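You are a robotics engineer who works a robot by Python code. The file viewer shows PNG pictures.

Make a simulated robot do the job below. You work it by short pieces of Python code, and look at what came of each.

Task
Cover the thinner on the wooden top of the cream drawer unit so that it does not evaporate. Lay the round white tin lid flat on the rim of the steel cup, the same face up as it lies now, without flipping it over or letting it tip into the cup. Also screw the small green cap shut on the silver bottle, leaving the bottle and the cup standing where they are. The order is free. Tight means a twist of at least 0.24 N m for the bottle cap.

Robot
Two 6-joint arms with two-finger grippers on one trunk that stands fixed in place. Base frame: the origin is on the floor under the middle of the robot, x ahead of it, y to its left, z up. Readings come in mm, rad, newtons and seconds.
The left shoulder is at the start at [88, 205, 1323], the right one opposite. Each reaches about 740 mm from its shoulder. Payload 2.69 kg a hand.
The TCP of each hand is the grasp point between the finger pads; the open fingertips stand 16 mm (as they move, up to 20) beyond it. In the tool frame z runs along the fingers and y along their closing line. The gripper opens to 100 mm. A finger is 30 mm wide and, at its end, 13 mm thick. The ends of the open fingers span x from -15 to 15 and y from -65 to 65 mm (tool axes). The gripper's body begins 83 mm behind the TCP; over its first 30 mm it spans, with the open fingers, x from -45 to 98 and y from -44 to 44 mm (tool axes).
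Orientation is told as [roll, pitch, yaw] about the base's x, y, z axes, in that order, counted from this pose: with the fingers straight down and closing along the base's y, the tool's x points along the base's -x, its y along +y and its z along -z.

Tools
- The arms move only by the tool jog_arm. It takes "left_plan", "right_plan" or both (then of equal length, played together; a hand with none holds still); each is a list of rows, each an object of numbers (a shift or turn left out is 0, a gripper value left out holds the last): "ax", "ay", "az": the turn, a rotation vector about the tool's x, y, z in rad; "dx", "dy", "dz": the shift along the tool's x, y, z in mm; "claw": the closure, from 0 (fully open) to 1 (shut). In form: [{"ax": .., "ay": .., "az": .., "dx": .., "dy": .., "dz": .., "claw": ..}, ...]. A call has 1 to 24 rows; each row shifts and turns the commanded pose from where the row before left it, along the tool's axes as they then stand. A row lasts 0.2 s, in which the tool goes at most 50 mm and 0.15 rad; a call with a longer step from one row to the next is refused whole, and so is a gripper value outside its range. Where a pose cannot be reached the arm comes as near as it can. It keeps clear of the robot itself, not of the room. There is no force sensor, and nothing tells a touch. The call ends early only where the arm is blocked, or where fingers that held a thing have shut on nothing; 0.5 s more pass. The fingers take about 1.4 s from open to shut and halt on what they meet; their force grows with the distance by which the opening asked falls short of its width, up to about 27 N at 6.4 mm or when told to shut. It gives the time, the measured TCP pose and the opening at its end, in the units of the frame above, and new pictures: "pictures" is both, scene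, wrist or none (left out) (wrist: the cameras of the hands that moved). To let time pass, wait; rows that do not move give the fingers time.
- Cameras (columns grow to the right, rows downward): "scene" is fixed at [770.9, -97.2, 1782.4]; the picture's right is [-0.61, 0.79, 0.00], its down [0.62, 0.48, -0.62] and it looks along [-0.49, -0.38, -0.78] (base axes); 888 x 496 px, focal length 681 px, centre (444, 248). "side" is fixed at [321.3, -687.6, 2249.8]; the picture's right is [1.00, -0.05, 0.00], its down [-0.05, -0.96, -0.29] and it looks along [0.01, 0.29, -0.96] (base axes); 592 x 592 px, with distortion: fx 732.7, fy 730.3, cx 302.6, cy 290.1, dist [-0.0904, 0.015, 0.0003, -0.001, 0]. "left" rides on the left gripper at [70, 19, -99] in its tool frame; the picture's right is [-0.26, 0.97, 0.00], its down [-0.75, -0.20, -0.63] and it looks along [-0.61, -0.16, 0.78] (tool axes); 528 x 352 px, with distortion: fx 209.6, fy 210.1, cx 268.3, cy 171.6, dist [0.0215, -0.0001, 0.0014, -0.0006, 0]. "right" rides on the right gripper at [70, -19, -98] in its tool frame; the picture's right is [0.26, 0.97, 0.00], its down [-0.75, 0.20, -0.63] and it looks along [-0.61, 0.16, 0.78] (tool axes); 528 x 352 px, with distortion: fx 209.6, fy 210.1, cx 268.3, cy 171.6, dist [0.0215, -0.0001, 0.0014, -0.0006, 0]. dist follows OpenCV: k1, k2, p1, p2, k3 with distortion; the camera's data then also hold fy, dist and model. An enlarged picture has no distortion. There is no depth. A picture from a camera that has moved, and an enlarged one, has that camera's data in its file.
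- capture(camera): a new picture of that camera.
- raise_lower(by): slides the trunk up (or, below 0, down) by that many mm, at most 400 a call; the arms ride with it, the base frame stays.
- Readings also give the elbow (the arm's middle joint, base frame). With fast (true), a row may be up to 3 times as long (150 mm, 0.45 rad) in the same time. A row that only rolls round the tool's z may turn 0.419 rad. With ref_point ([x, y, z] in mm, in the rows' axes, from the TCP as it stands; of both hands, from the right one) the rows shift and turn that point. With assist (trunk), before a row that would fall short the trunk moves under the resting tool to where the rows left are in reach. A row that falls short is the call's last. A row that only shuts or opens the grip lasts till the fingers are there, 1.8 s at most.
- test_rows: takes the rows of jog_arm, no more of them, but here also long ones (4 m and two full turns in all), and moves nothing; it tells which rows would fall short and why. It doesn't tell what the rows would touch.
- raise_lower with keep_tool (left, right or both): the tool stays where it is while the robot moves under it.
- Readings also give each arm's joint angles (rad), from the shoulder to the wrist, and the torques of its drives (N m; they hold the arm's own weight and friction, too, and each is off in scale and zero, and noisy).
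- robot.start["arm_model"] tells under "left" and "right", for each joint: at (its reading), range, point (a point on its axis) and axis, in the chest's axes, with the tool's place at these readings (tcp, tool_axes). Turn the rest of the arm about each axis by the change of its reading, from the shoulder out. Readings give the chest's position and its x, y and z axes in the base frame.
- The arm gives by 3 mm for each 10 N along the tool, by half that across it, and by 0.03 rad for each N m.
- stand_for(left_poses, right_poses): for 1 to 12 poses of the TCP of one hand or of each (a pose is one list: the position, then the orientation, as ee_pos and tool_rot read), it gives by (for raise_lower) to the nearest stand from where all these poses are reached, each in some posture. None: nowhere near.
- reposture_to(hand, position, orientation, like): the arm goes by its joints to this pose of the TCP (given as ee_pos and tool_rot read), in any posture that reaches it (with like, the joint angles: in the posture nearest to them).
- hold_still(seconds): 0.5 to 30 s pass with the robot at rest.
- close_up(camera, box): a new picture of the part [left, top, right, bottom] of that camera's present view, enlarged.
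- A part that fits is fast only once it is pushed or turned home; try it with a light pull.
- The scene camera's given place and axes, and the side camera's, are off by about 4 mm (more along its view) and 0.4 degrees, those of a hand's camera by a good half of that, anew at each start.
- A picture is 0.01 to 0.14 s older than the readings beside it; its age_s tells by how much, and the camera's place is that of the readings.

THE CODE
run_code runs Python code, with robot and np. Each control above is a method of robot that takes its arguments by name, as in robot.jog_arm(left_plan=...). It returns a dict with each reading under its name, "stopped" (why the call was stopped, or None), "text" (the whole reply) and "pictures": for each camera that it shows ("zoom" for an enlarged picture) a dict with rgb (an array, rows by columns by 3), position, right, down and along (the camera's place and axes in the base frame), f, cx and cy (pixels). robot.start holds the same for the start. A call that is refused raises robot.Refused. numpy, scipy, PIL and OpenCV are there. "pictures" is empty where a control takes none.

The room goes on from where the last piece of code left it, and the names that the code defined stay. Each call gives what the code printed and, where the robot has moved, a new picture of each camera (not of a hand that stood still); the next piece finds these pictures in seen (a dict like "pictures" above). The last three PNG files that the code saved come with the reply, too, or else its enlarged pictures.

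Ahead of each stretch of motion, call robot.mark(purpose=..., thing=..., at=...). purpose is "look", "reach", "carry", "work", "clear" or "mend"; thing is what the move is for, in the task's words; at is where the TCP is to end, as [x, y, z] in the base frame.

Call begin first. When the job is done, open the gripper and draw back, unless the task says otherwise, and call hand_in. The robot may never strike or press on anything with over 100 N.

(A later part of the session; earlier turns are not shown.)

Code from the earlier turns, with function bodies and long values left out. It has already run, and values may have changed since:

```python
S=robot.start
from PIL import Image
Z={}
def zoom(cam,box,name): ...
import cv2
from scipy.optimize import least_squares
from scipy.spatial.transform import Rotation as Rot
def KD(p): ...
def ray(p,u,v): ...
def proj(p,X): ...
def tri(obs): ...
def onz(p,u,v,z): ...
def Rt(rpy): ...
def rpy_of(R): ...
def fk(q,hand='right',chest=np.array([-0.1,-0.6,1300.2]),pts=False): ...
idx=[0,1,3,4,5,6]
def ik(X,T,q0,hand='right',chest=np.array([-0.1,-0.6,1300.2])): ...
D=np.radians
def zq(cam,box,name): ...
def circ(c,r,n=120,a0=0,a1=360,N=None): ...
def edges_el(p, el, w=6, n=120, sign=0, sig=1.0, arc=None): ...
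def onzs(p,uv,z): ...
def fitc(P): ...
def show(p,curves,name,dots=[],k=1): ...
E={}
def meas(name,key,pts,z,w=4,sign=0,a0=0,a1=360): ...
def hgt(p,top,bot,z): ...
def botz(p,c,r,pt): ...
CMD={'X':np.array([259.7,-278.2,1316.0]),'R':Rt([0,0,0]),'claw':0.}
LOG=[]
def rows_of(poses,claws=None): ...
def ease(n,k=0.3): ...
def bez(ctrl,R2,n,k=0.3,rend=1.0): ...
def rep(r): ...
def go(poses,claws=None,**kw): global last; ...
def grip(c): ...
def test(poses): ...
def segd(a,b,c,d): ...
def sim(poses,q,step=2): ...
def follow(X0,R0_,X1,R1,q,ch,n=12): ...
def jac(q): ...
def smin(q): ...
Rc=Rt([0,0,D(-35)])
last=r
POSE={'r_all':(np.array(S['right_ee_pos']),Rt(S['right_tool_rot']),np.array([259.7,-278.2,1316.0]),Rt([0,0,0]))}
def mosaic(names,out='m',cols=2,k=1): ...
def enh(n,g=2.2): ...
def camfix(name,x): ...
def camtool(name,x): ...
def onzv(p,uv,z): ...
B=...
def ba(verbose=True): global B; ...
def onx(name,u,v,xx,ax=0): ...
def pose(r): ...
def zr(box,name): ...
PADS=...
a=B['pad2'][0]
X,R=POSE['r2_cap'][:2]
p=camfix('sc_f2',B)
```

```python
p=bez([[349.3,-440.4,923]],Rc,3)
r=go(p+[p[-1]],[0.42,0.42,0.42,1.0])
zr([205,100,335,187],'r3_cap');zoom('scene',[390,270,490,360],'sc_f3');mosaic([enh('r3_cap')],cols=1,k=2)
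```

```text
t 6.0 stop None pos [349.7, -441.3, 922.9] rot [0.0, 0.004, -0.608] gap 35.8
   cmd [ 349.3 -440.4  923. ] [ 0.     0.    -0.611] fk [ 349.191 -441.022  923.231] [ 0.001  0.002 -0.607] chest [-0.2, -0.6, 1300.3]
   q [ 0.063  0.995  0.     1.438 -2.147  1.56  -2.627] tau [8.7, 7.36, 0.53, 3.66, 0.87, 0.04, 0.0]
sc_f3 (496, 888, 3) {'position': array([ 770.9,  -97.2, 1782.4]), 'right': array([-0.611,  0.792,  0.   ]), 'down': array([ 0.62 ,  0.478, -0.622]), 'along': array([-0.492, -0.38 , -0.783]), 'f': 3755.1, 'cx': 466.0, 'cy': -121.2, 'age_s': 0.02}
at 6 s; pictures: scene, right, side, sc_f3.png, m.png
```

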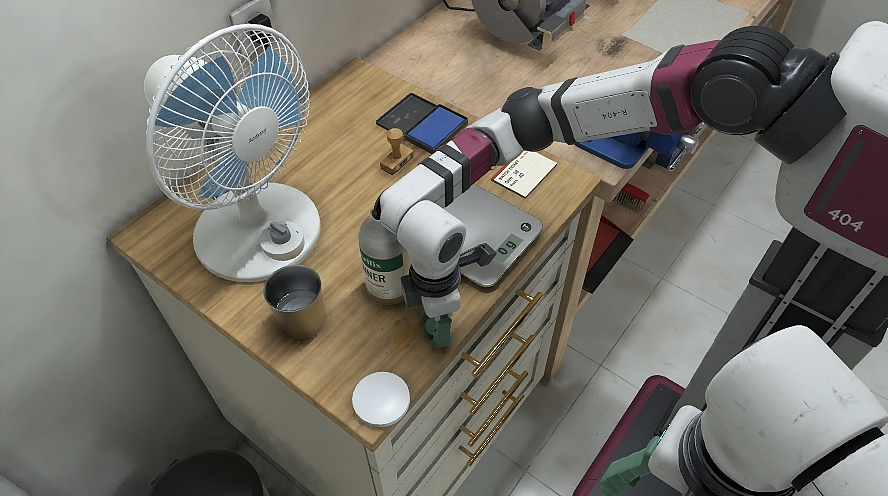

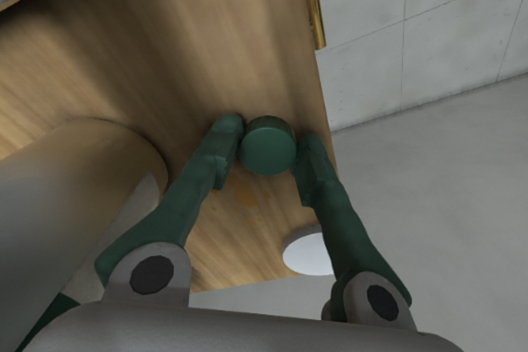

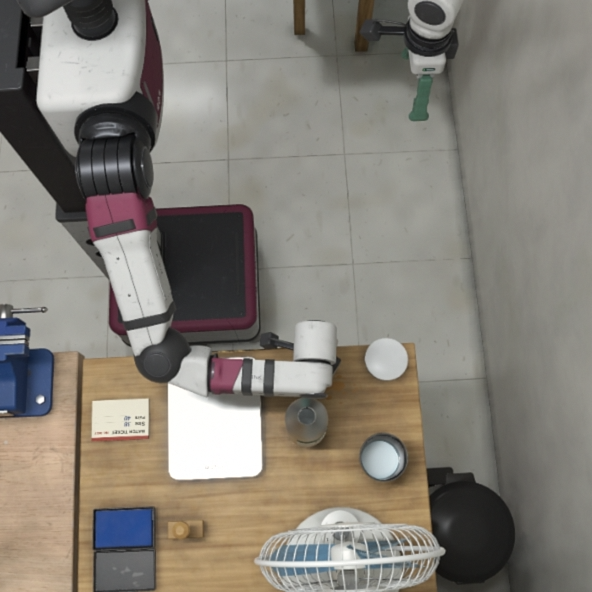

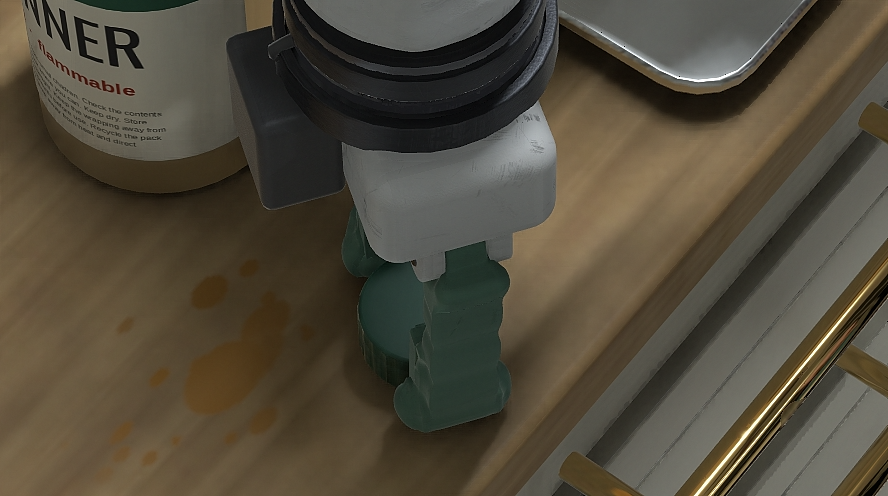

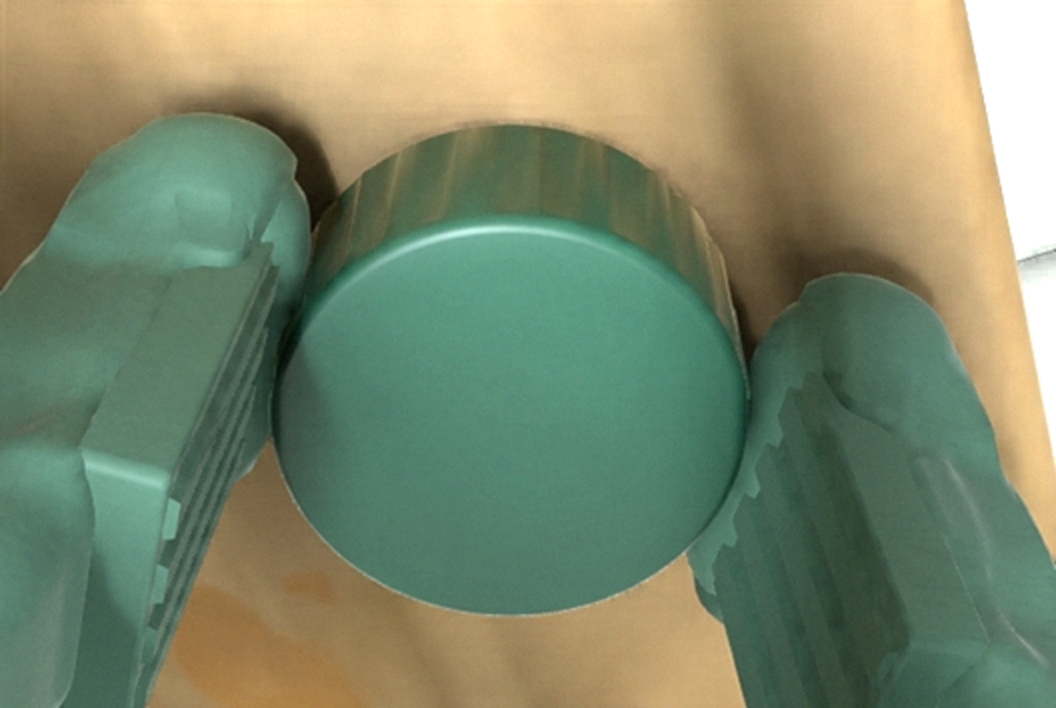

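```python
def cap_in_tool(name,z0=8,r=None,pr=True):
    r=r or B['cap'][3]
    p=camtool(name,B);c=np.array([0,0,z0],float)
    for w in (14,5,2.5):
        e,st=edges_el(p,proj(p,circ(c,r,90)),w,sign=[3,-3,0]);e=e[st>2]
        f=lambda x:np.linalg.norm(onzv(p,e,x[2])[:,:2]-x[:2],axis=1)-r
        s=least_squares(f,c,loss='cauchy',f_scale=.1);c=s.x
    if pr: print('cap top in tool',c,np.median(abs(s.fun)).round(3),len(e))
    return c,e
c,e=cap_in_tool('r3_cap')
def bottle_clear(X,R):
    pts=[[x,y,z] for x in(-18,18) for y in(-34,0,34) for z in(22,0,-40)]+[[x,y,-80] for x in(-45,30) for y in(-48,0,48)]
    P=X+np.array(pts)@R.T;rr=np.linalg.norm(P[:,:2]-B['mouth'][:2],axis=1)
    return min(np.hypot(np.maximum(rr-37,0),np.maximum(P[:,2]-1050,0)).min(),np.hypot(np.maximum(rr-18,0),np.maximum(P[:,2]-1078,0)).min())
Rb=Rt([0,0,D(-32)])
p=bez([[350,-434,1080],[348,-445,1160],[331,-549.8,1120]],Rb,12)
cl=[round(bottle_clear(*a)) for a in p];print(cl)
q=sim(p,np.array(last['right_joint angles']),3)
t=robot.test_rows(right_plan=rows_of(p));print(t['text'])
```

```text
cap top in tool [-0.076 -0.013  7.923] 0.048 71
[16, 16, 17, 37, 35, 31, 33, 30, 30, 27, 23, 20]
[ 349. -440.  931.] [ 0.06  1.01  0.    1.46 -2.13  1.57 -2.61] 0.0 elb [ 112. -456. 1150.] forearm-bottle 121 hand-bottle 108
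[ 349. -439. 1004.] [ 0.09  1.19  0.    1.58 -1.95  1.66 -2.51] 0.0 elb [ 115. -479. 1197.] forearm-bottle 166 hand-bottle 109
[ 347. -454. 1097.] [ 0.14  1.46  0.    1.59 -1.68  1.7  -2.5 ] 0.0 elb [ 115. -497. 1274.] forearm-bottle 237 hand-bottle 96
[ 335. -527. 1127.] [ 0.03  1.64  0.    1.32 -1.51  1.61 -2.82] 0.0 elb [  99. -499. 1321.] forearm-bottle 256 hand-bottle 54
[ 331. -550. 1120.] [ 0.02  1.62  0.    1.23 -1.53  1.61 -2.92] 0.0 elb [  99. -500. 1315.] forearm-bottle 248 hand-bottle 43
every row is in reach
at 6 s; pictures: scene, side
```

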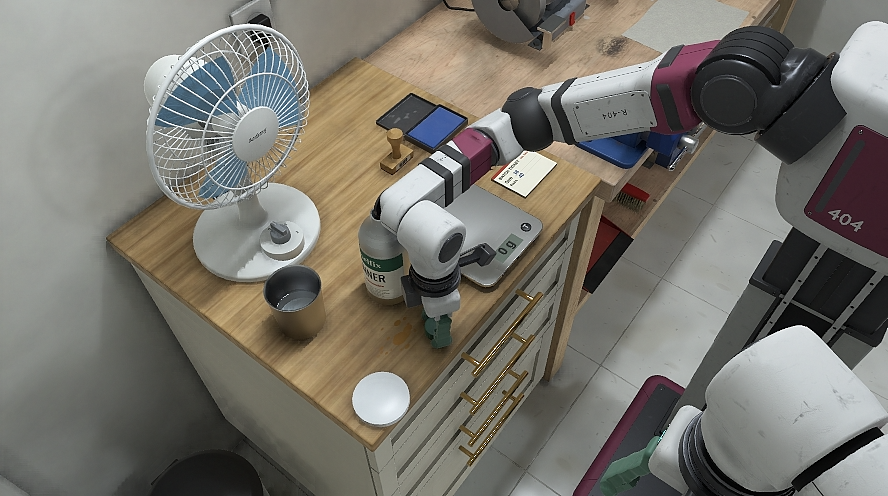

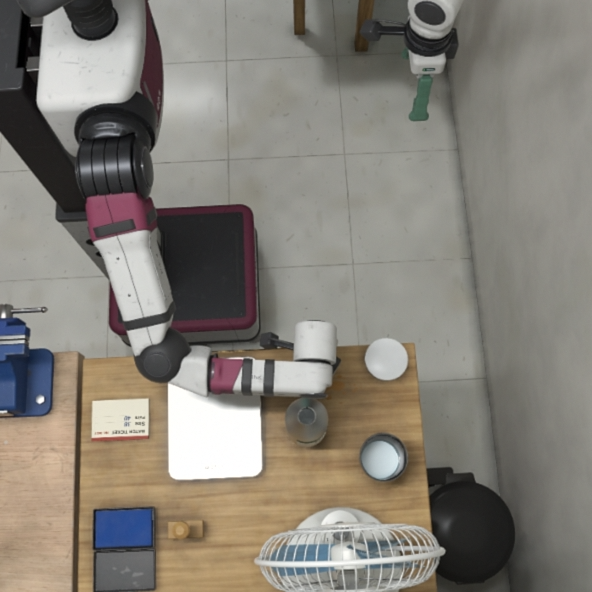

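```python
robot.mark(purpose='carry',thing='small green cap',at=[331,-550,1090])
r=go(p)
zr([205,85,335,172],'r4_m');zr([205,100,335,187],'r4_cap');cap_in_tool('r4_cap')
zoom('scene',[330,160,450,310],'sc_f4');mosaic([enh('r4_m',1.6)],cols=1,k=2)
```

```text
t 8.8 stop None pos [329.8, -550.8, 1121.5] rot [-0.002, 0.001, -0.558] gap 35.8
   cmd [ 331.  -549.8 1120. ] [ 0.     0.    -0.559] fk [ 329.788 -550.711 1121.206] [-0.002  0.001 -0.557] chest [0.0, -0.9, 1300.3]
   q [ 0.016  1.627  0.     1.227 -1.525  1.606 -2.923] tau [7.04, 10.29, 0.4, -0.06, 0.79, -0.04, 0.01]
cap top in tool [-0.093  0.042  7.986] 0.054 72
sc_f4 (496, 888, 3) {'position': array([ 770.9,  -97.2, 1782.4]), 'right': array([-0.611,  0.792,  0.   ]), 'down': array([ 0.62 ,  0.478, -0.622]), 'along': array([-0.492, -0.38 , -0.783]), 'f': 2253.1, 'cx': 622.6, 'cy': 291.0, 'age_s': 0.025}
at 9 s; pictures: scene, right, side, sc_f4.png, m.png
```

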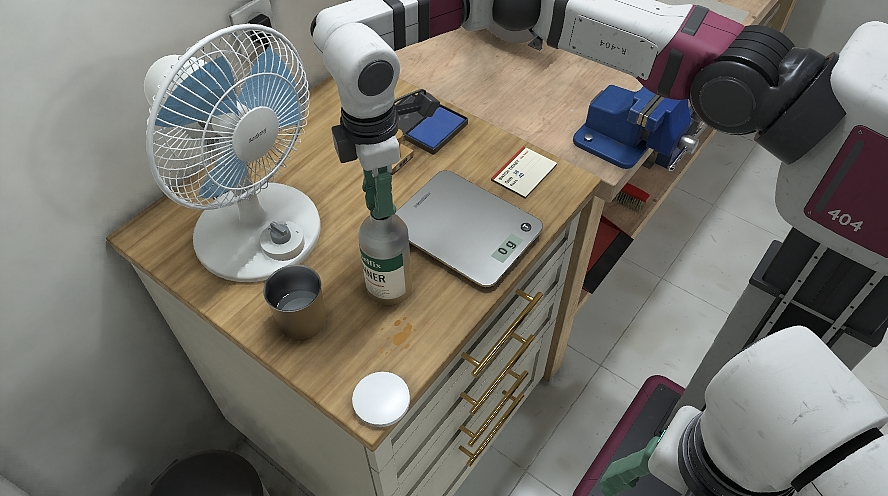

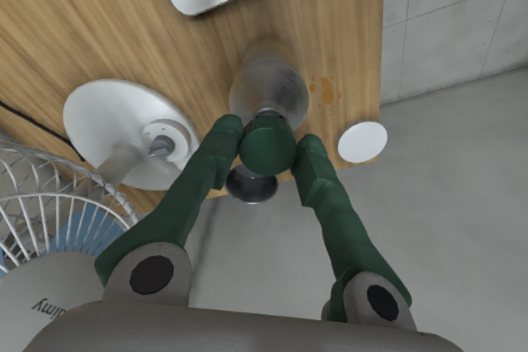

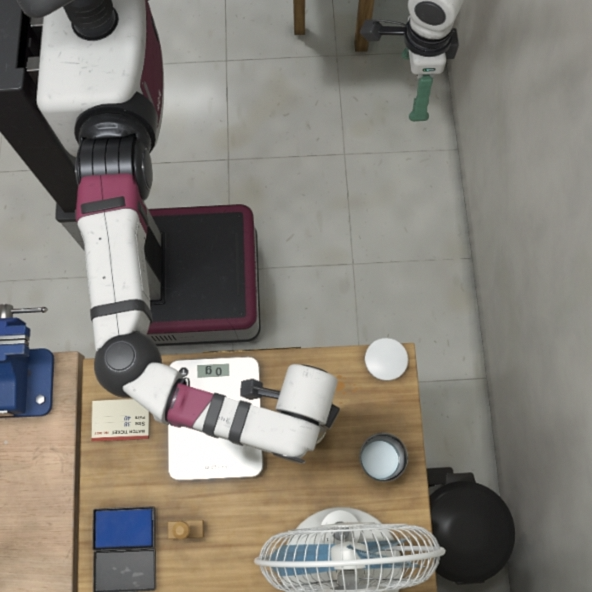

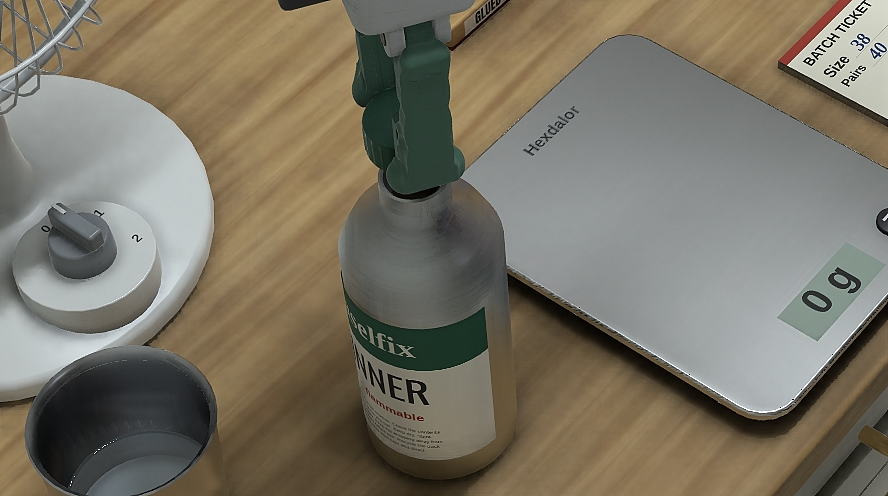

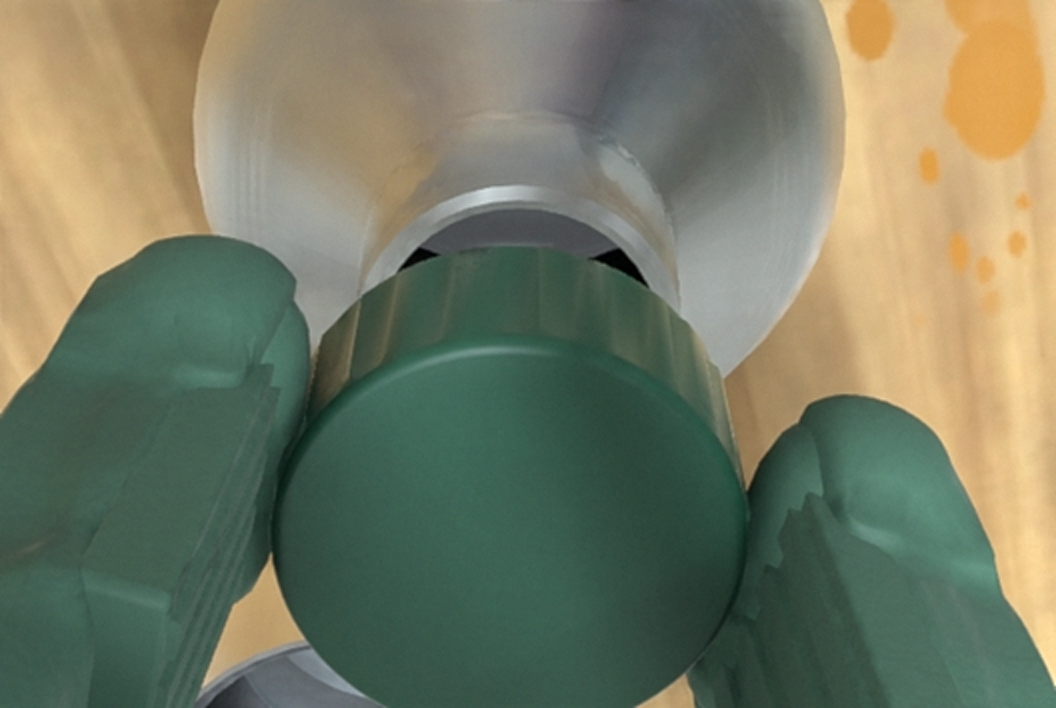

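```python
zr([318,112,406,171],'r4_lid');zr([208,150,296,209],'r4_cup')
def meas2(name,key,w=8,sign=0,a0=0,a1=360,thr=2):
    p=camfix(name,B);c=B[key][:3].copy();r=B[key][3]
    for ww in (w,3):
        e,st=edges_el(p,proj(p,circ(c,r,90)),ww,sign=sign)
        a=(np.arange(90)*4-a0)%360;e=e[(st>thr)&(a<=a1-a0)]
        s=least_squares(lambda x:np.linalg.norm(onzv(p,e,c[2])[:,:2]-x,axis=1)-r,c[:2],loss='cauchy',f_scale=.1);c[:2]=s.x
    E[name,key]=e;print(name,key,c,np.median(abs(s.fun)).round(3),len(e));return show(p,[],None,[e])
a=meas2('r4_m','mouth',sign=1,a0=115,a1=215,w=6)
b=meas2('r4_lid','lid',sign=-1)
c=meas2('r4_cup','cup',sign=1,a0=-110,a1=60,w=5)
mosaic([a,b,c],k=1.4)
ba(False)
print('fan badge',tri([(seen['scene'],257,136),(seen['right'],45,310)]))
print('pose now',pose(last)[0]+B['pose_r4'][:3])
```

```text
r4_m mouth [ 331.263 -550.507 1076.774] 0.002 23
r4_lid lid [ 486.85  -432.836  910.203] 0.073 90
r4_cup cup [ 458.731 -616.848  986.274] 0.041 24
cost 24.24253120030577
hc [-0.664  0.854  0.053  0.004  0.001 -0.   ] +- [1.  0.4 1.6]
sc [-1.2   -1.204  1.038 -0.004 -0.003 -0.002] +- [2.6 2.  2. ]
sd [-1.888 -1.804  2.725 -0.003  0.002 -0.001] +- [2.  2.  2.6]
lc [-1.461 -0.424 -0.423  0.001  0.004 -0.004] +- [1.7 1.3 1.7]
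cap [ 349.92  -440.409  914.836   17.772] +- [1.1 0.5 1.8]
lid [ 486.711 -432.564  910.037   39.869] +- [1.2 0.6 1.8]
mouth [ 331.033 -550.286 1076.67    12.92 ] +- [1.  0.5 1.7]
cup [ 458.767 -616.357  985.933   41.365] +- [1.1 0.7 1.7]
pad1 [  8.666  41.813 -19.795] +- [0.1 0.6 1.9]
pad2 [  8.656  28.889 -18.927] +- [0.1 0.4 1.9]
fan badge (array([ 377.111, -720.237, 1160.451]), [4.3, 4.3])
pose now [ 329.761 -550.339 1121.01 ]
at 9 s; pictures: m.png
```

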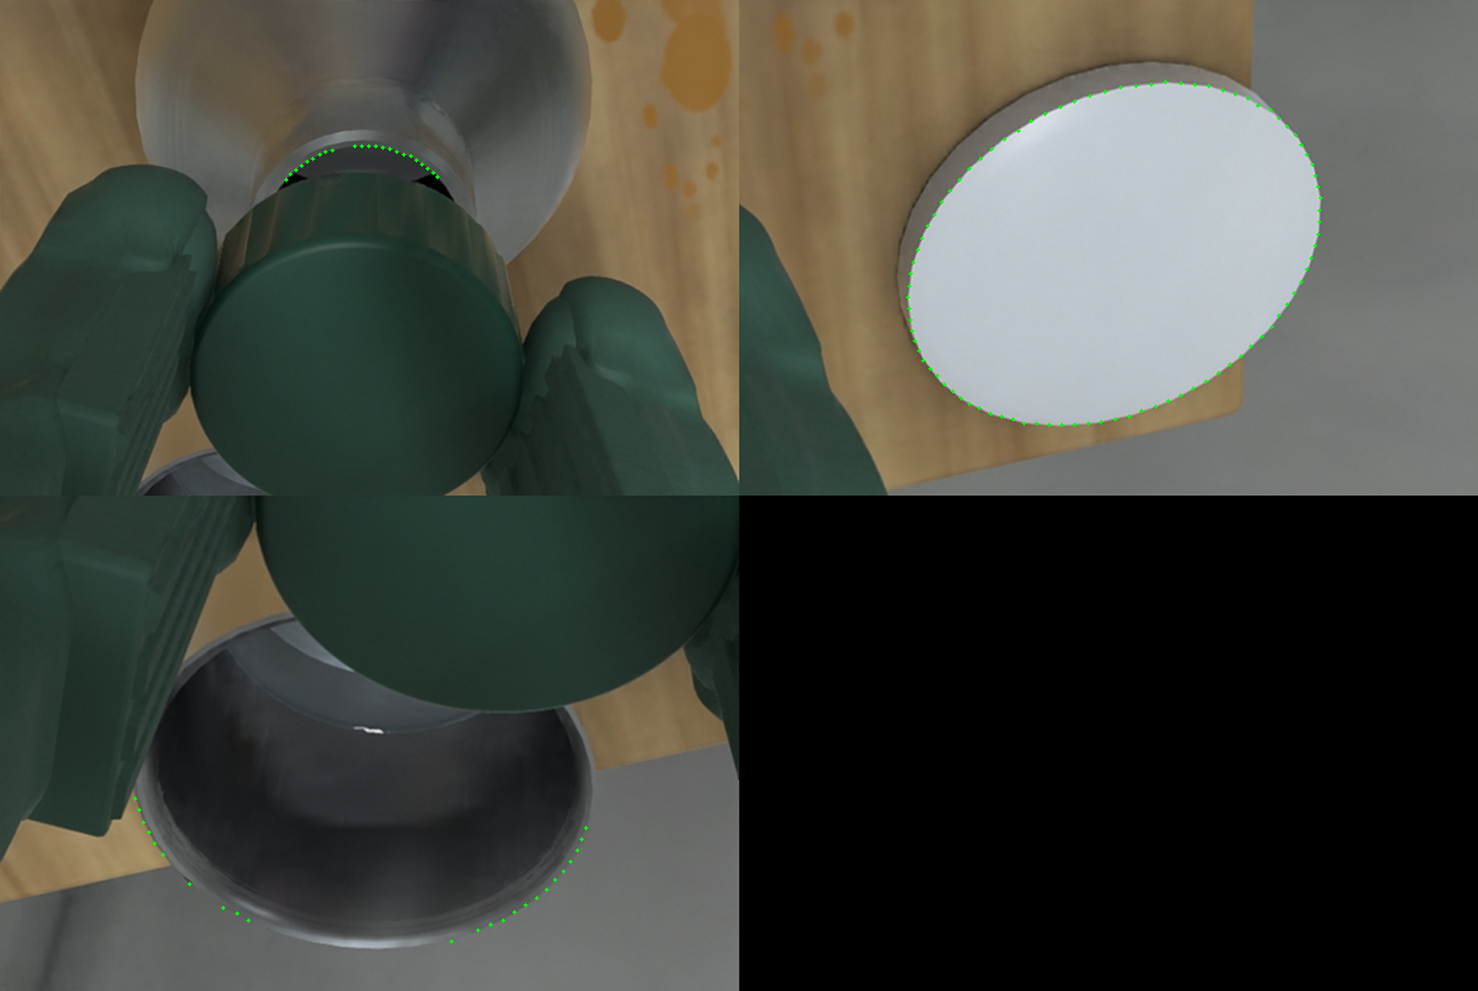

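```python
p=bez([[331.6,-550,1112],[331.6,-550,1089]],Rb,5)
r=go(p)
zr([205,100,335,187],'r5_cap');cap_in_tool('r5_cap');zr([205,70,335,157],'r5_m')
zoom('scene',[330,195,450,315],'sc_f5');mosaic([enh('r5_m',1.6)],cols=1,k=2)
```

```text
t 10.3 stop None pos [331.6, -549.6, 1091.7] rot [-0.004, -0.001, -0.558] gap 35.8
   cmd [ 331.6 -550.  1089. ] [ 0.     0.    -0.559] fk [ 330.653 -549.022 1091.987] [-0.003  0.    -0.557] chest [-0.6, 0.9, 1300.5]
   q [ 0.023  1.548  0.     1.227 -1.602  1.585 -2.922] tau [5.46, 7.9, 0.65, 0.21, 0.68, 0.24, -0.05]
cap top in tool [-0.01  -0.03   8.183] 0.039 70
sc_f5 (496, 888, 3) {'position': array([ 770.9,  -97.2, 1782.4]), 'right': array([-0.611,  0.792,  0.   ]), 'down': array([ 0.62 ,  0.478, -0.622]), 'along': array([-0.492, -0.38 , -0.783]), 'f': 2816.3, 'cx': 667.2, 'cy': 219.1, 'age_s': 0.044}
at 10 s; pictures: scene, right, side, sc_f5.png, m.png
```

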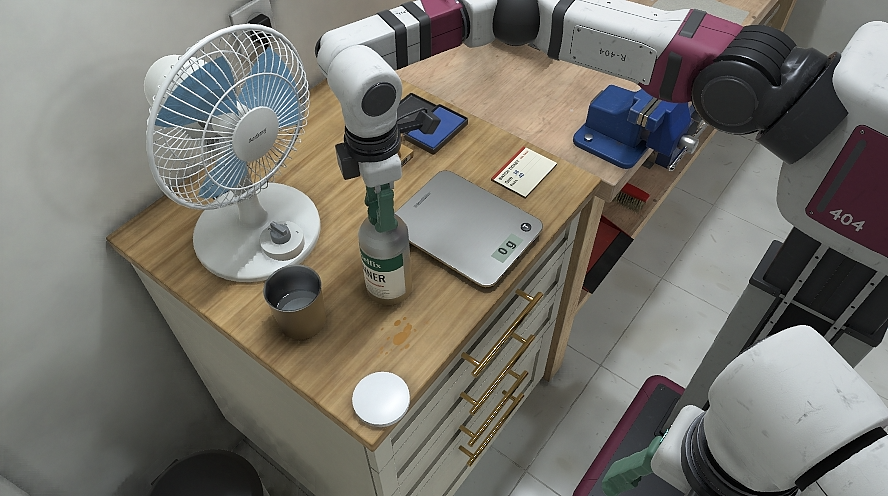

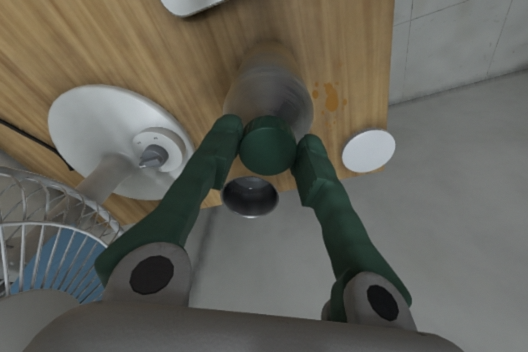

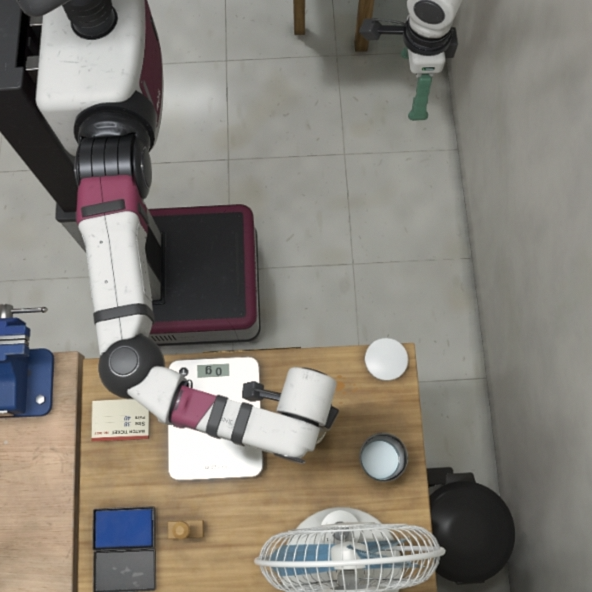

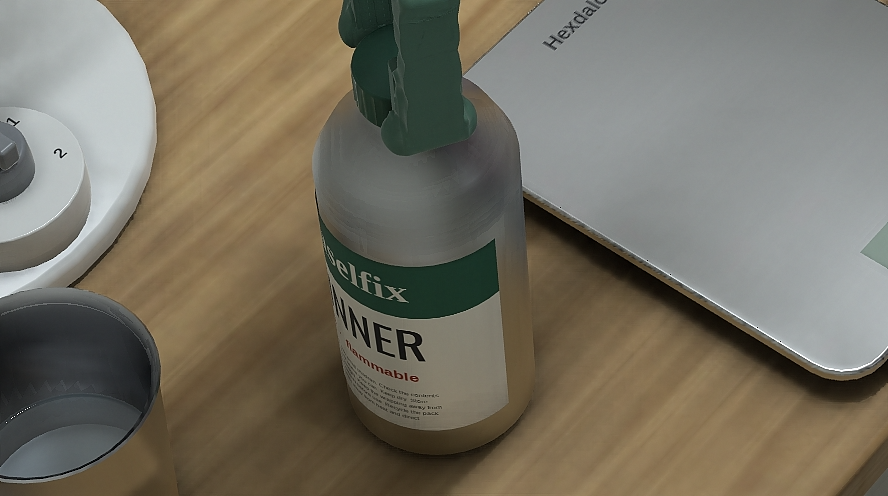

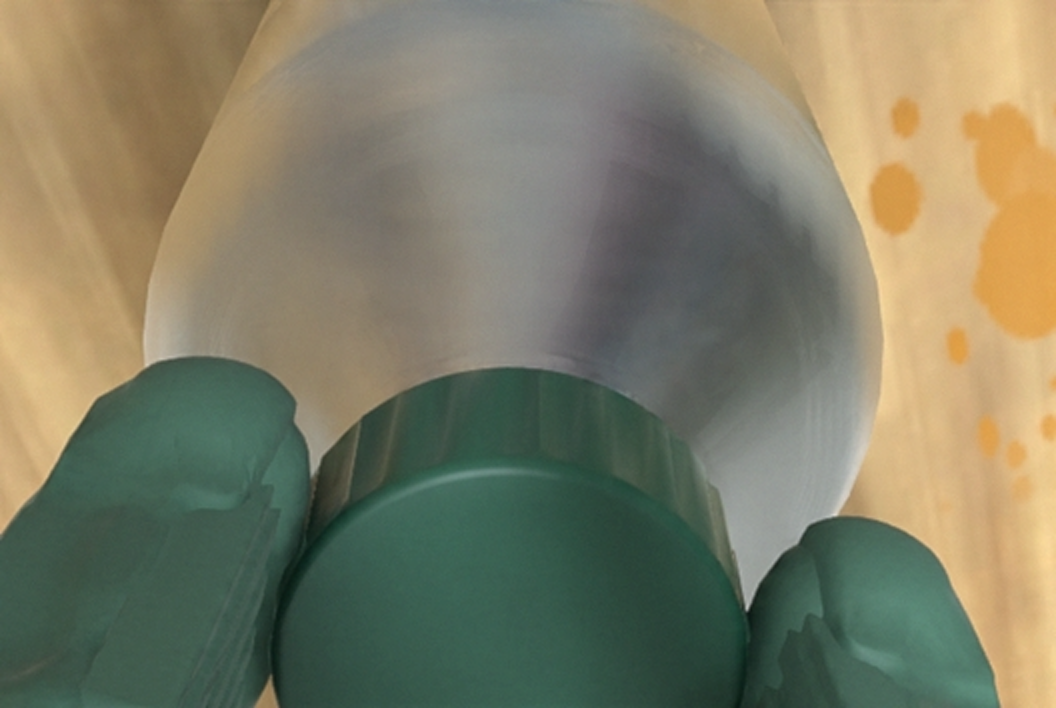

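```python
def unwrap(name,rad=35.8):
    p=camfix(name,B);a=D(np.arange(-20,115,.25));z=np.arange(1005,915,-.5)
    A,Zz=np.meshgrid(a,z);P=np.c_[B['mouth'][0]+rad*np.cos(A.ravel()),B['mouth'][1]+rad*np.sin(A.ravel()),Zz.ravel()]
    uv=proj(p,P).reshape(*A.shape,2).astype(np.float32)
    return cv2.remap(cv2.cvtColor(p['rgb'],cv2.COLOR_RGB2GRAY),uv[...,0],uv[...,1],cv2.INTER_LINEAR)
REF=unwrap('sc_bot')
def bottle_turn():
    zq('scene',[330,195,450,315],'sc_now');U=unwrap('sc_now')
    m=cv2.matchTemplate(U,REF[10:-10,180:440],cv2.TM_CCOEFF_NORMED);j,i=np.unravel_index(m.argmax(),m.shape)
    print('bottle turned deg',(i-180)*.25,'dz',(j-10)*.5,'score',round(float(m.max()),3))
def twist(ang,dz,n,k=0.1):
    X,R=CMD['X'],CMD['R']
    return [(X+[0,0,dz*s],R@Rot.from_rotvec([0,0,ang*s]).as_matrix()) for s in ease(n,k)]
bottle_turn()
robot.mark(purpose='work',thing='small green cap',at=[331,-550,1088])
p=twist(3.2,-3.5,24);print(max(w['az'] for w in rows_of(p)))
r=go(p)
bottle_turn();zr([205,100,335,187],'r6_cap');cap_in_tool('r6_cap')
print(robot.capture(camera='right').keys())
```

```text
bottle turned deg 0.0 dz 0.0 score 0.994
0.14502
t 15.5 stop None pos [331.1, -549.2, 1090.1] rot [-0.001, 0.002, 2.527] gap 35.8
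   cmd [ 331.6 -550.  1085.5] [0.    0.    2.525] fk [ 330.808 -548.154 1090.003] [-0.001  0.001  2.527] chest [-1.2, 2.2, 1300.9]
   q [ 0.024  1.541  0.     1.223 -1.606  1.581  0.274] tau [2.93, 6.82, 0.58, 1.02, 0.52, 0.15, 0.06]
bottle turned deg -0.5 dz -0.5 score 0.973
cap top in tool [ 0.005 -0.053  8.173] 0.068 66
dict_keys(['stopped', 'text', 'taken', 'pictures'])
at 15 s; pictures: scene, right, side, 060_zoom.png, 062_zoom.png, 063_zoom.png
```

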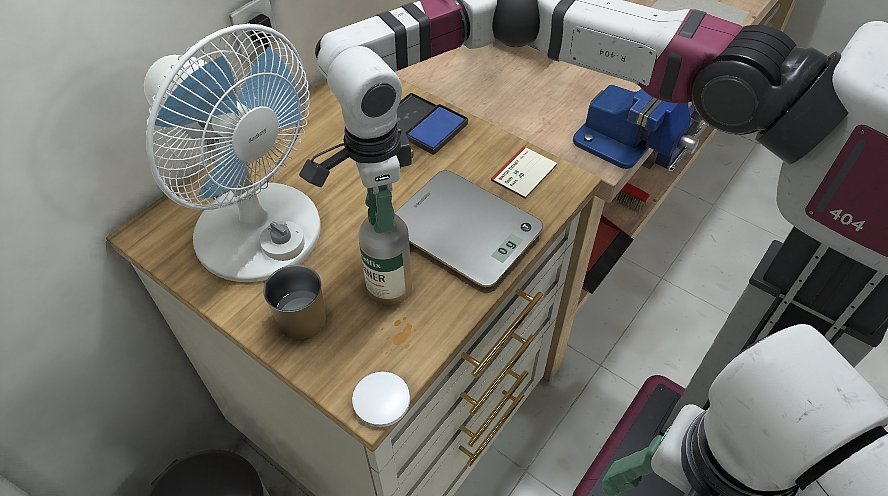

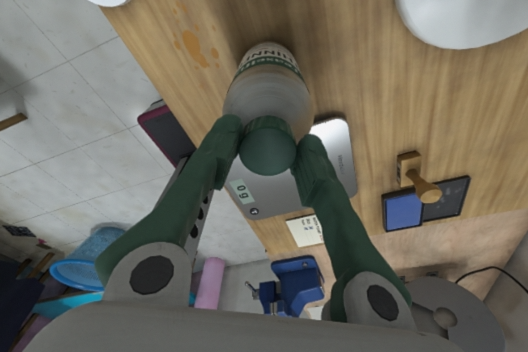

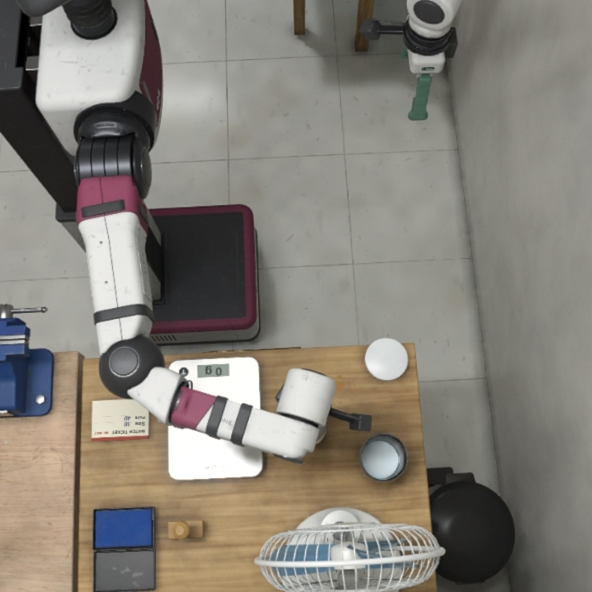

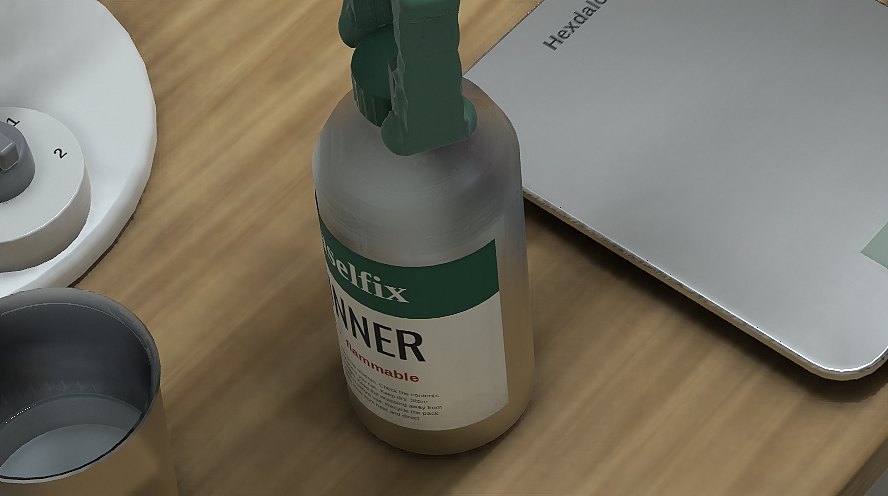

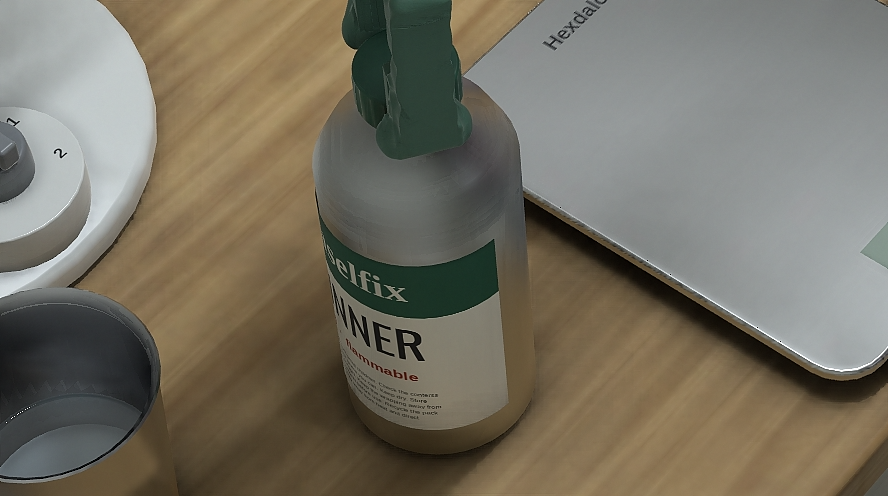

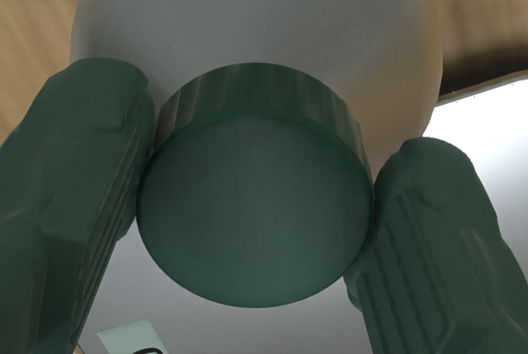

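```python
def fkfull(r):
    X,T=fk(np.array(r['right_joint angles']),chest=np.zeros(3));A=np.array(r['chest axes']).T
    return np.array(r['chest position'])+A@X,A@T
for c,r in LOG[-4:]: print(c['X'],r['right_ee_pos'],fkfull(r)[0],r['chest position'],r['chest axes'][2])
def wrench(r,r0):
    J=jac(np.array(r['right_joint angles']));dt=(np.array(r['right_joint torques'])-np.array(r0['right_joint torques']))[idx]
    return np.linalg.solve(J.T,dt)
FREE=LOG[3][1]
for c,r in LOG[-2:]: print('wrench',wrench(r,FREE))
def shift(a,b,box):
    l,t,r_,bt=box;A=cv2.cvtColor(Z[a]['rgb'],cv2.COLOR_RGB2GRAY).astype(np.float32);Bm=cv2.cvtColor(Z[b]['rgb'],cv2.COLOR_RGB2GRAY).astype(np.float32)
    W=np.array([[1,0,l],[0,1,t]],np.float32)
    cc,W=cv2.findTransformECC(A[t:bt,l:r_],Bm,W,cv2.MOTION_TRANSLATION,(3,100,1e-6),None,3);return (W[:,2]-[l,t]).round(2)
def shifts(n='sc_now'):
    for k,bx in {'selfix':(335,245,412,310),'NNER':(340,305,430,365),'small':(355,375,445,425),'corner_top':(475,230,505,260),'corner_bot':(490,385,515,415),'foot':(375,432,500,462),'scale':(540,0,620,55)}.items(): print(k,shift('sc_bot',n,bx),end=' ')
    print()
shifts('sc_f5');shifts()
p=camfix('sc_bot',B);X=np.array([355,-525,985.]);print([(proj(p,X+d)-proj(p,X))[0] for d in np.eye(3)])
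a=Z['sc_f5']['rgb'].astype(int);b=Z['sc_now']['rgb'].astype(int)
Image.fromarray(np.clip(128+4*(b-a),0,255).astype(np.uint8)).save('d.png')
```

```text
[ 349.3 -440.4  923. ] [349.7, -441.3, 922.9] [ 349.153 -440.947  923.108] [-0.2, -0.6, 1300.3] [0.0001, -0.0002, 1.0]
[ 331.  -549.8 1120. ] [329.8, -550.8, 1121.5] [ 329.679 -550.672 1120.887] [0.0, -0.9, 1300.3] [0.0003, -0.0004, 1.0]
[ 331.6 -550.  1089. ] [331.6, -549.6, 1091.7] [ 330.702 -549.222 1092.592] [-0.6, 0.9, 1300.5] [-0.0005, 0.0008, 1.0]
[ 331.6 -550.  1085.5] [331.1, -549.2, 1090.1] [ 330.985 -548.356 1090.809] [-1.2, 2.2, 1300.9] [-0.0011, 0.0008, 1.0]
wrench [ 0.141  1.094 -6.081  0.087  0.218  0.059]
wrench [-19.07    9.439  -9.422  -1.634  -3.818  -0.052]
selfix [ 0.18 -0.06] NNER [-0.06 -0.05] small [-0.25 -0.06] corner_top [0.27 0.13] corner_bot [0.04 0.44] foot [-0.08  0.18] scale [0.   0.01] 
selfix [-0.3 -0.8] NNER [-0.46 -0.69] small [-0.53 -0.76] corner_top [-0.33  0.19] corner_bot [-0.14  0.42] foot [ 0.25 -0.25] scale [0.   0.02] 
[array([-1.845,  1.821]), array([2.164, 1.387]), array([-0.198, -1.687])]
at 15 s; pictures: d.png
```

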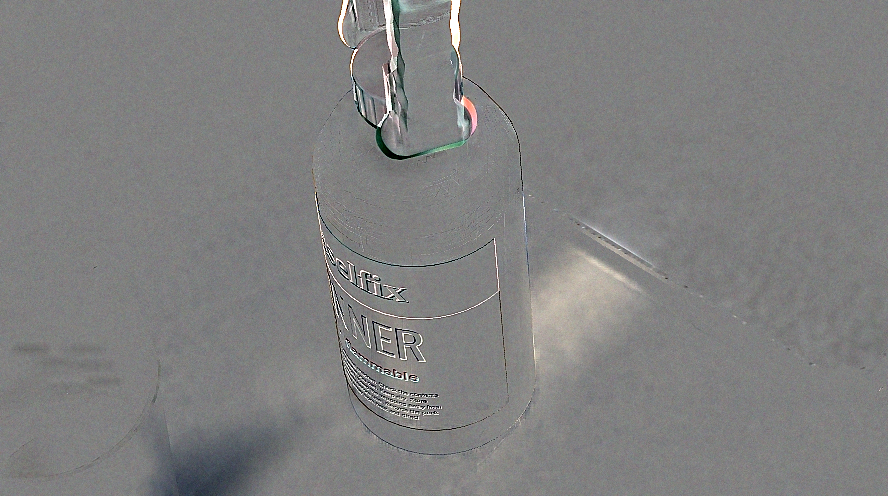

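```python
def bottle_turn():
    zq('scene',[330,195,450,315],'sc_now');U=unwrap('sc_now')
    m=cv2.matchTemplate(U,REF[10:-10,180:440],cv2.TM_CCOEFF_NORMED);j,i=np.unravel_index(m.argmax(),m.shape)
    print('   bottle turned deg',(i-180)*.25,'dz',(j-10)*.5,'score',round(float(m.max()),3));return (i-180)*.25
def tw(ang,d,n):
    X,R=CMD['X'],CMD['R']
    return [(X+np.array(d)*s,R@Rot.from_rotvec([0,0,ang*s]).as_matrix()) for s in np.arange(1,n+1)/n]
steps=[(0.88,[-0.2,-0.8,-2.2],6)]+[(0.44,[0,0,-.25],3)]*4
for a,d,n in steps:
    r=go(tw(a,d,n));bt=bottle_turn()
    if r['stopped'] or abs(bt)>2.5 or r['right_joint torques'][6]>0.17: break
zr([205,100,335,187],'r7_cap');cap_in_tool('r7_cap');mosaic(['sc_now','r7_cap'])
```

```text
t 17.3 stop None pos [331.3, -549.9, 1089.5] rot [0.0, 0.004, 1.649] gap 35.8
   cmd [ 331.4 -550.8 1083.3] [0.    0.    1.645] fk [ 330.061 -549.897 1088.514] [0.    0.003 1.648] chest [-1.4, 1.7, 1300.4]
   q [ 0.024  1.539  0.     1.22  -1.611  1.581  1.15 ] tau [3.47, 6.53, 0.63, 0.95, 0.55, -0.19, 0.05]
   bottle turned deg -0.5 dz -0.5 score 0.978
t 18.2 stop None pos [331.1, -549.8, 1089.2] rot [-0.002, 0.006, 1.207] gap 35.8
   cmd [ 331.4  -550.8  1083.05] [0.    0.    1.205] fk [ 329.927 -549.521 1088.21 ] [0.001 0.004 1.207] chest [-1.7, 1.8, 1300.4]
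   q [ 0.028  1.536  0.     1.22  -1.616  1.585  1.592] tau [2.56, 6.14, 0.48, 1.16, 0.53, -0.06, 0.02]
   bottle turned deg -0.5 dz -0.5 score 0.975
t 19.2 stop None pos [330.7, -550.1, 1088.6] rot [-0.003, 0.001, 0.768] gap 35.8
   cmd [ 331.4 -550.8 1082.8] [0.    0.    0.765] fk [ 330.007 -549.732 1088.173] [-0.002  0.001  0.768] chest [-1.6, 1.7, 1300.4]
   q [ 0.024  1.538  0.     1.22  -1.611  1.58   2.03 ] tau [2.19, 6.16, 0.58, 0.86, 0.44, -0.07, 0.03]
   bottle turned deg -0.5 dz -0.5 score 0.975
t 20.2 stop None pos [330.8, -549.9, 1088.4] rot [-0.005, 0.003, 0.328] gap 35.8
   cmd [ 331.4  -550.8  1082.55] [0.    0.    0.325] fk [ 329.987 -549.527 1087.804] [-0.003  0.004  0.329] chest [-1.6, 1.8, 1300.4]
   q [ 0.03   1.534  0.     1.22  -1.62   1.587  2.471] tau [3.27, 6.03, 0.67, 1.31, 0.58, -0.23, 0.02]
   bottle turned deg -0.5 dz 0.0 score 0.972
t 21.1 stop None pos [330.9, -549.9, 1088.1] rot [-0.003, 0.0, -0.11] gap 35.8
   cmd [ 331.4 -550.8 1082.3] [ 0.     0.    -0.115] fk [ 330.327 -549.682 1086.932] [-0.002  0.004 -0.112] chest [-1.1, 1.9, 1300.4]
   q [ 0.031  1.531  0.     1.216 -1.621  1.588  2.908] tau [4.2, 6.05, 0.59, 0.74, 0.3, -0.45, 0.09]
   bottle turned deg -0.5 dz 0.0 score 0.978
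cap top in tool [-0.238 -0.022  8.388] 0.037 72
at 21 s; pictures: scene, right, side, m.png
```

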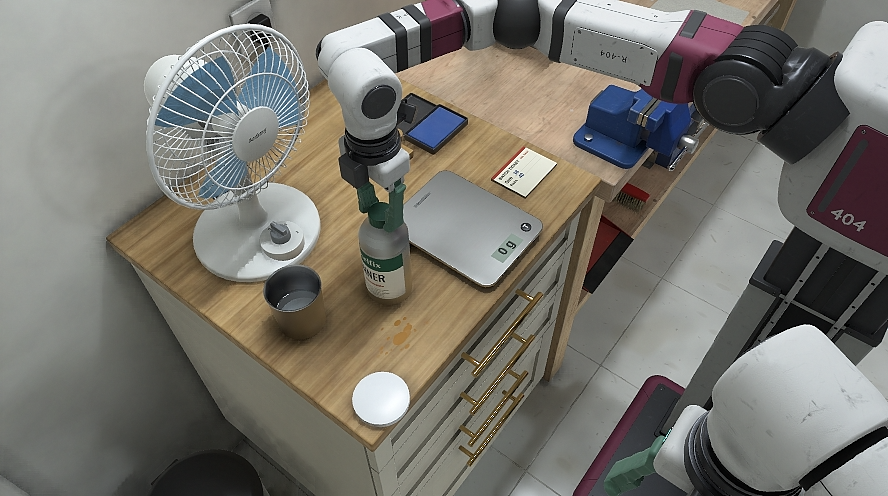

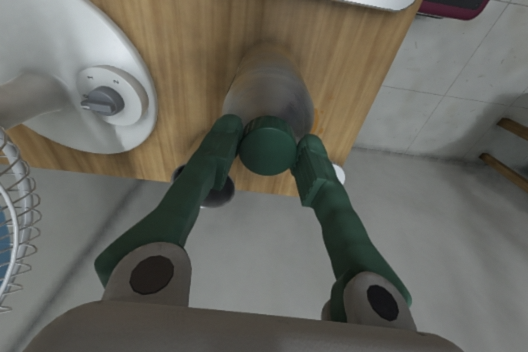

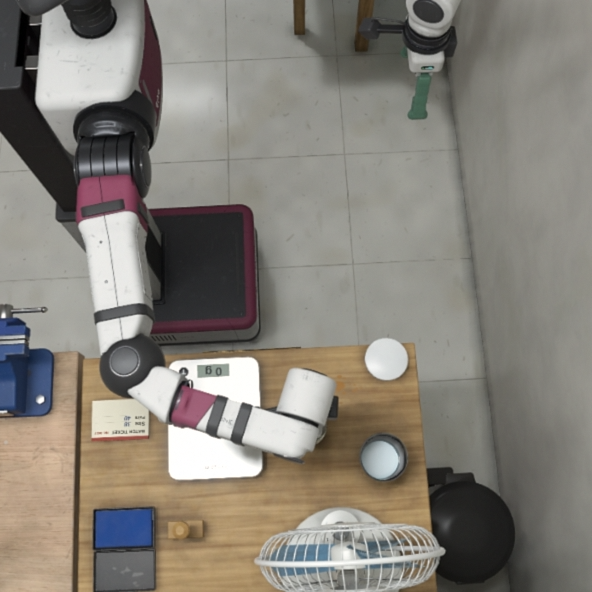

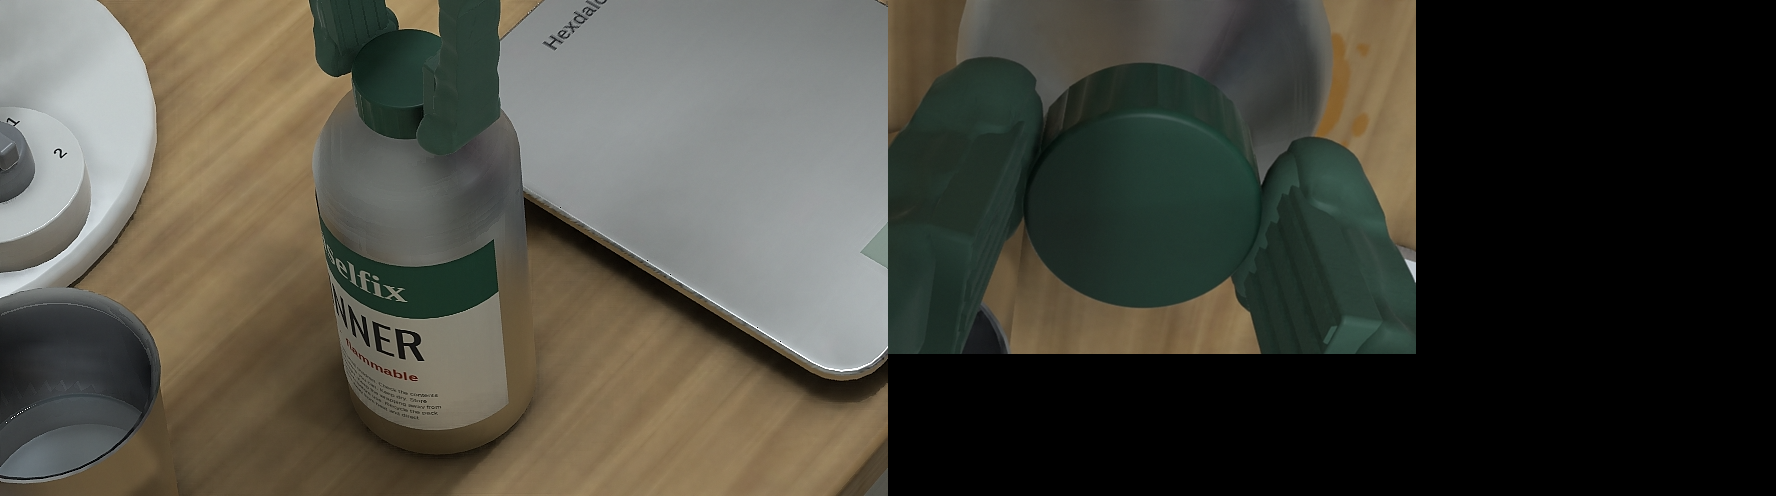

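```python
robot.mark(purpose='work',thing='small green cap',at=[331,-550,1087])
X=np.array([331.2,-550.0,1087.6]);R=CMD['R']
p=[(X,R),(X,R)]+[(X,R@Rot.from_rotvec([0,0,-5.7*s]).as_matrix()) for s in ease(16,0.12)]
print(min(w['az'] for w in rows_of(p)))
r=go(p,[1.0]+[0.48]*17);bottle_turn()
zr([205,100,335,187],'r8_cap');c,e=cap_in_tool('r8_cap');print(POSE['r8_cap'][0]+POSE['r8_cap'][1]@c);mosaic(['sc_now','r8_cap'])
```

```text
-0.39356
t 25.6 stop None pos [332.3, -549.7, 1086.1] rot [0.002, -0.002, -0.697] gap 52.5
   cmd [ 331.2 -550.  1087.6] [ 0.     0.    -0.699] fk [ 332.222 -550.819 1086.189] [ 0.004 -0.001 -0.695] chest [1.1, -1.2, 1300.0]
   q [ 0.014  1.539  0.     1.227 -1.602  1.571 -2.786] tau [7.91, 9.58, 0.54, 0.18, 0.8, 0.08, 0.01]
   bottle turned deg -0.5 dz -0.5 score 0.977
cap top in tool [ 0.639 -0.557  6.464] 0.035 90
[ 330.704 -550.02  1079.686]
at 26 s; pictures: scene, right, side, m.png
```

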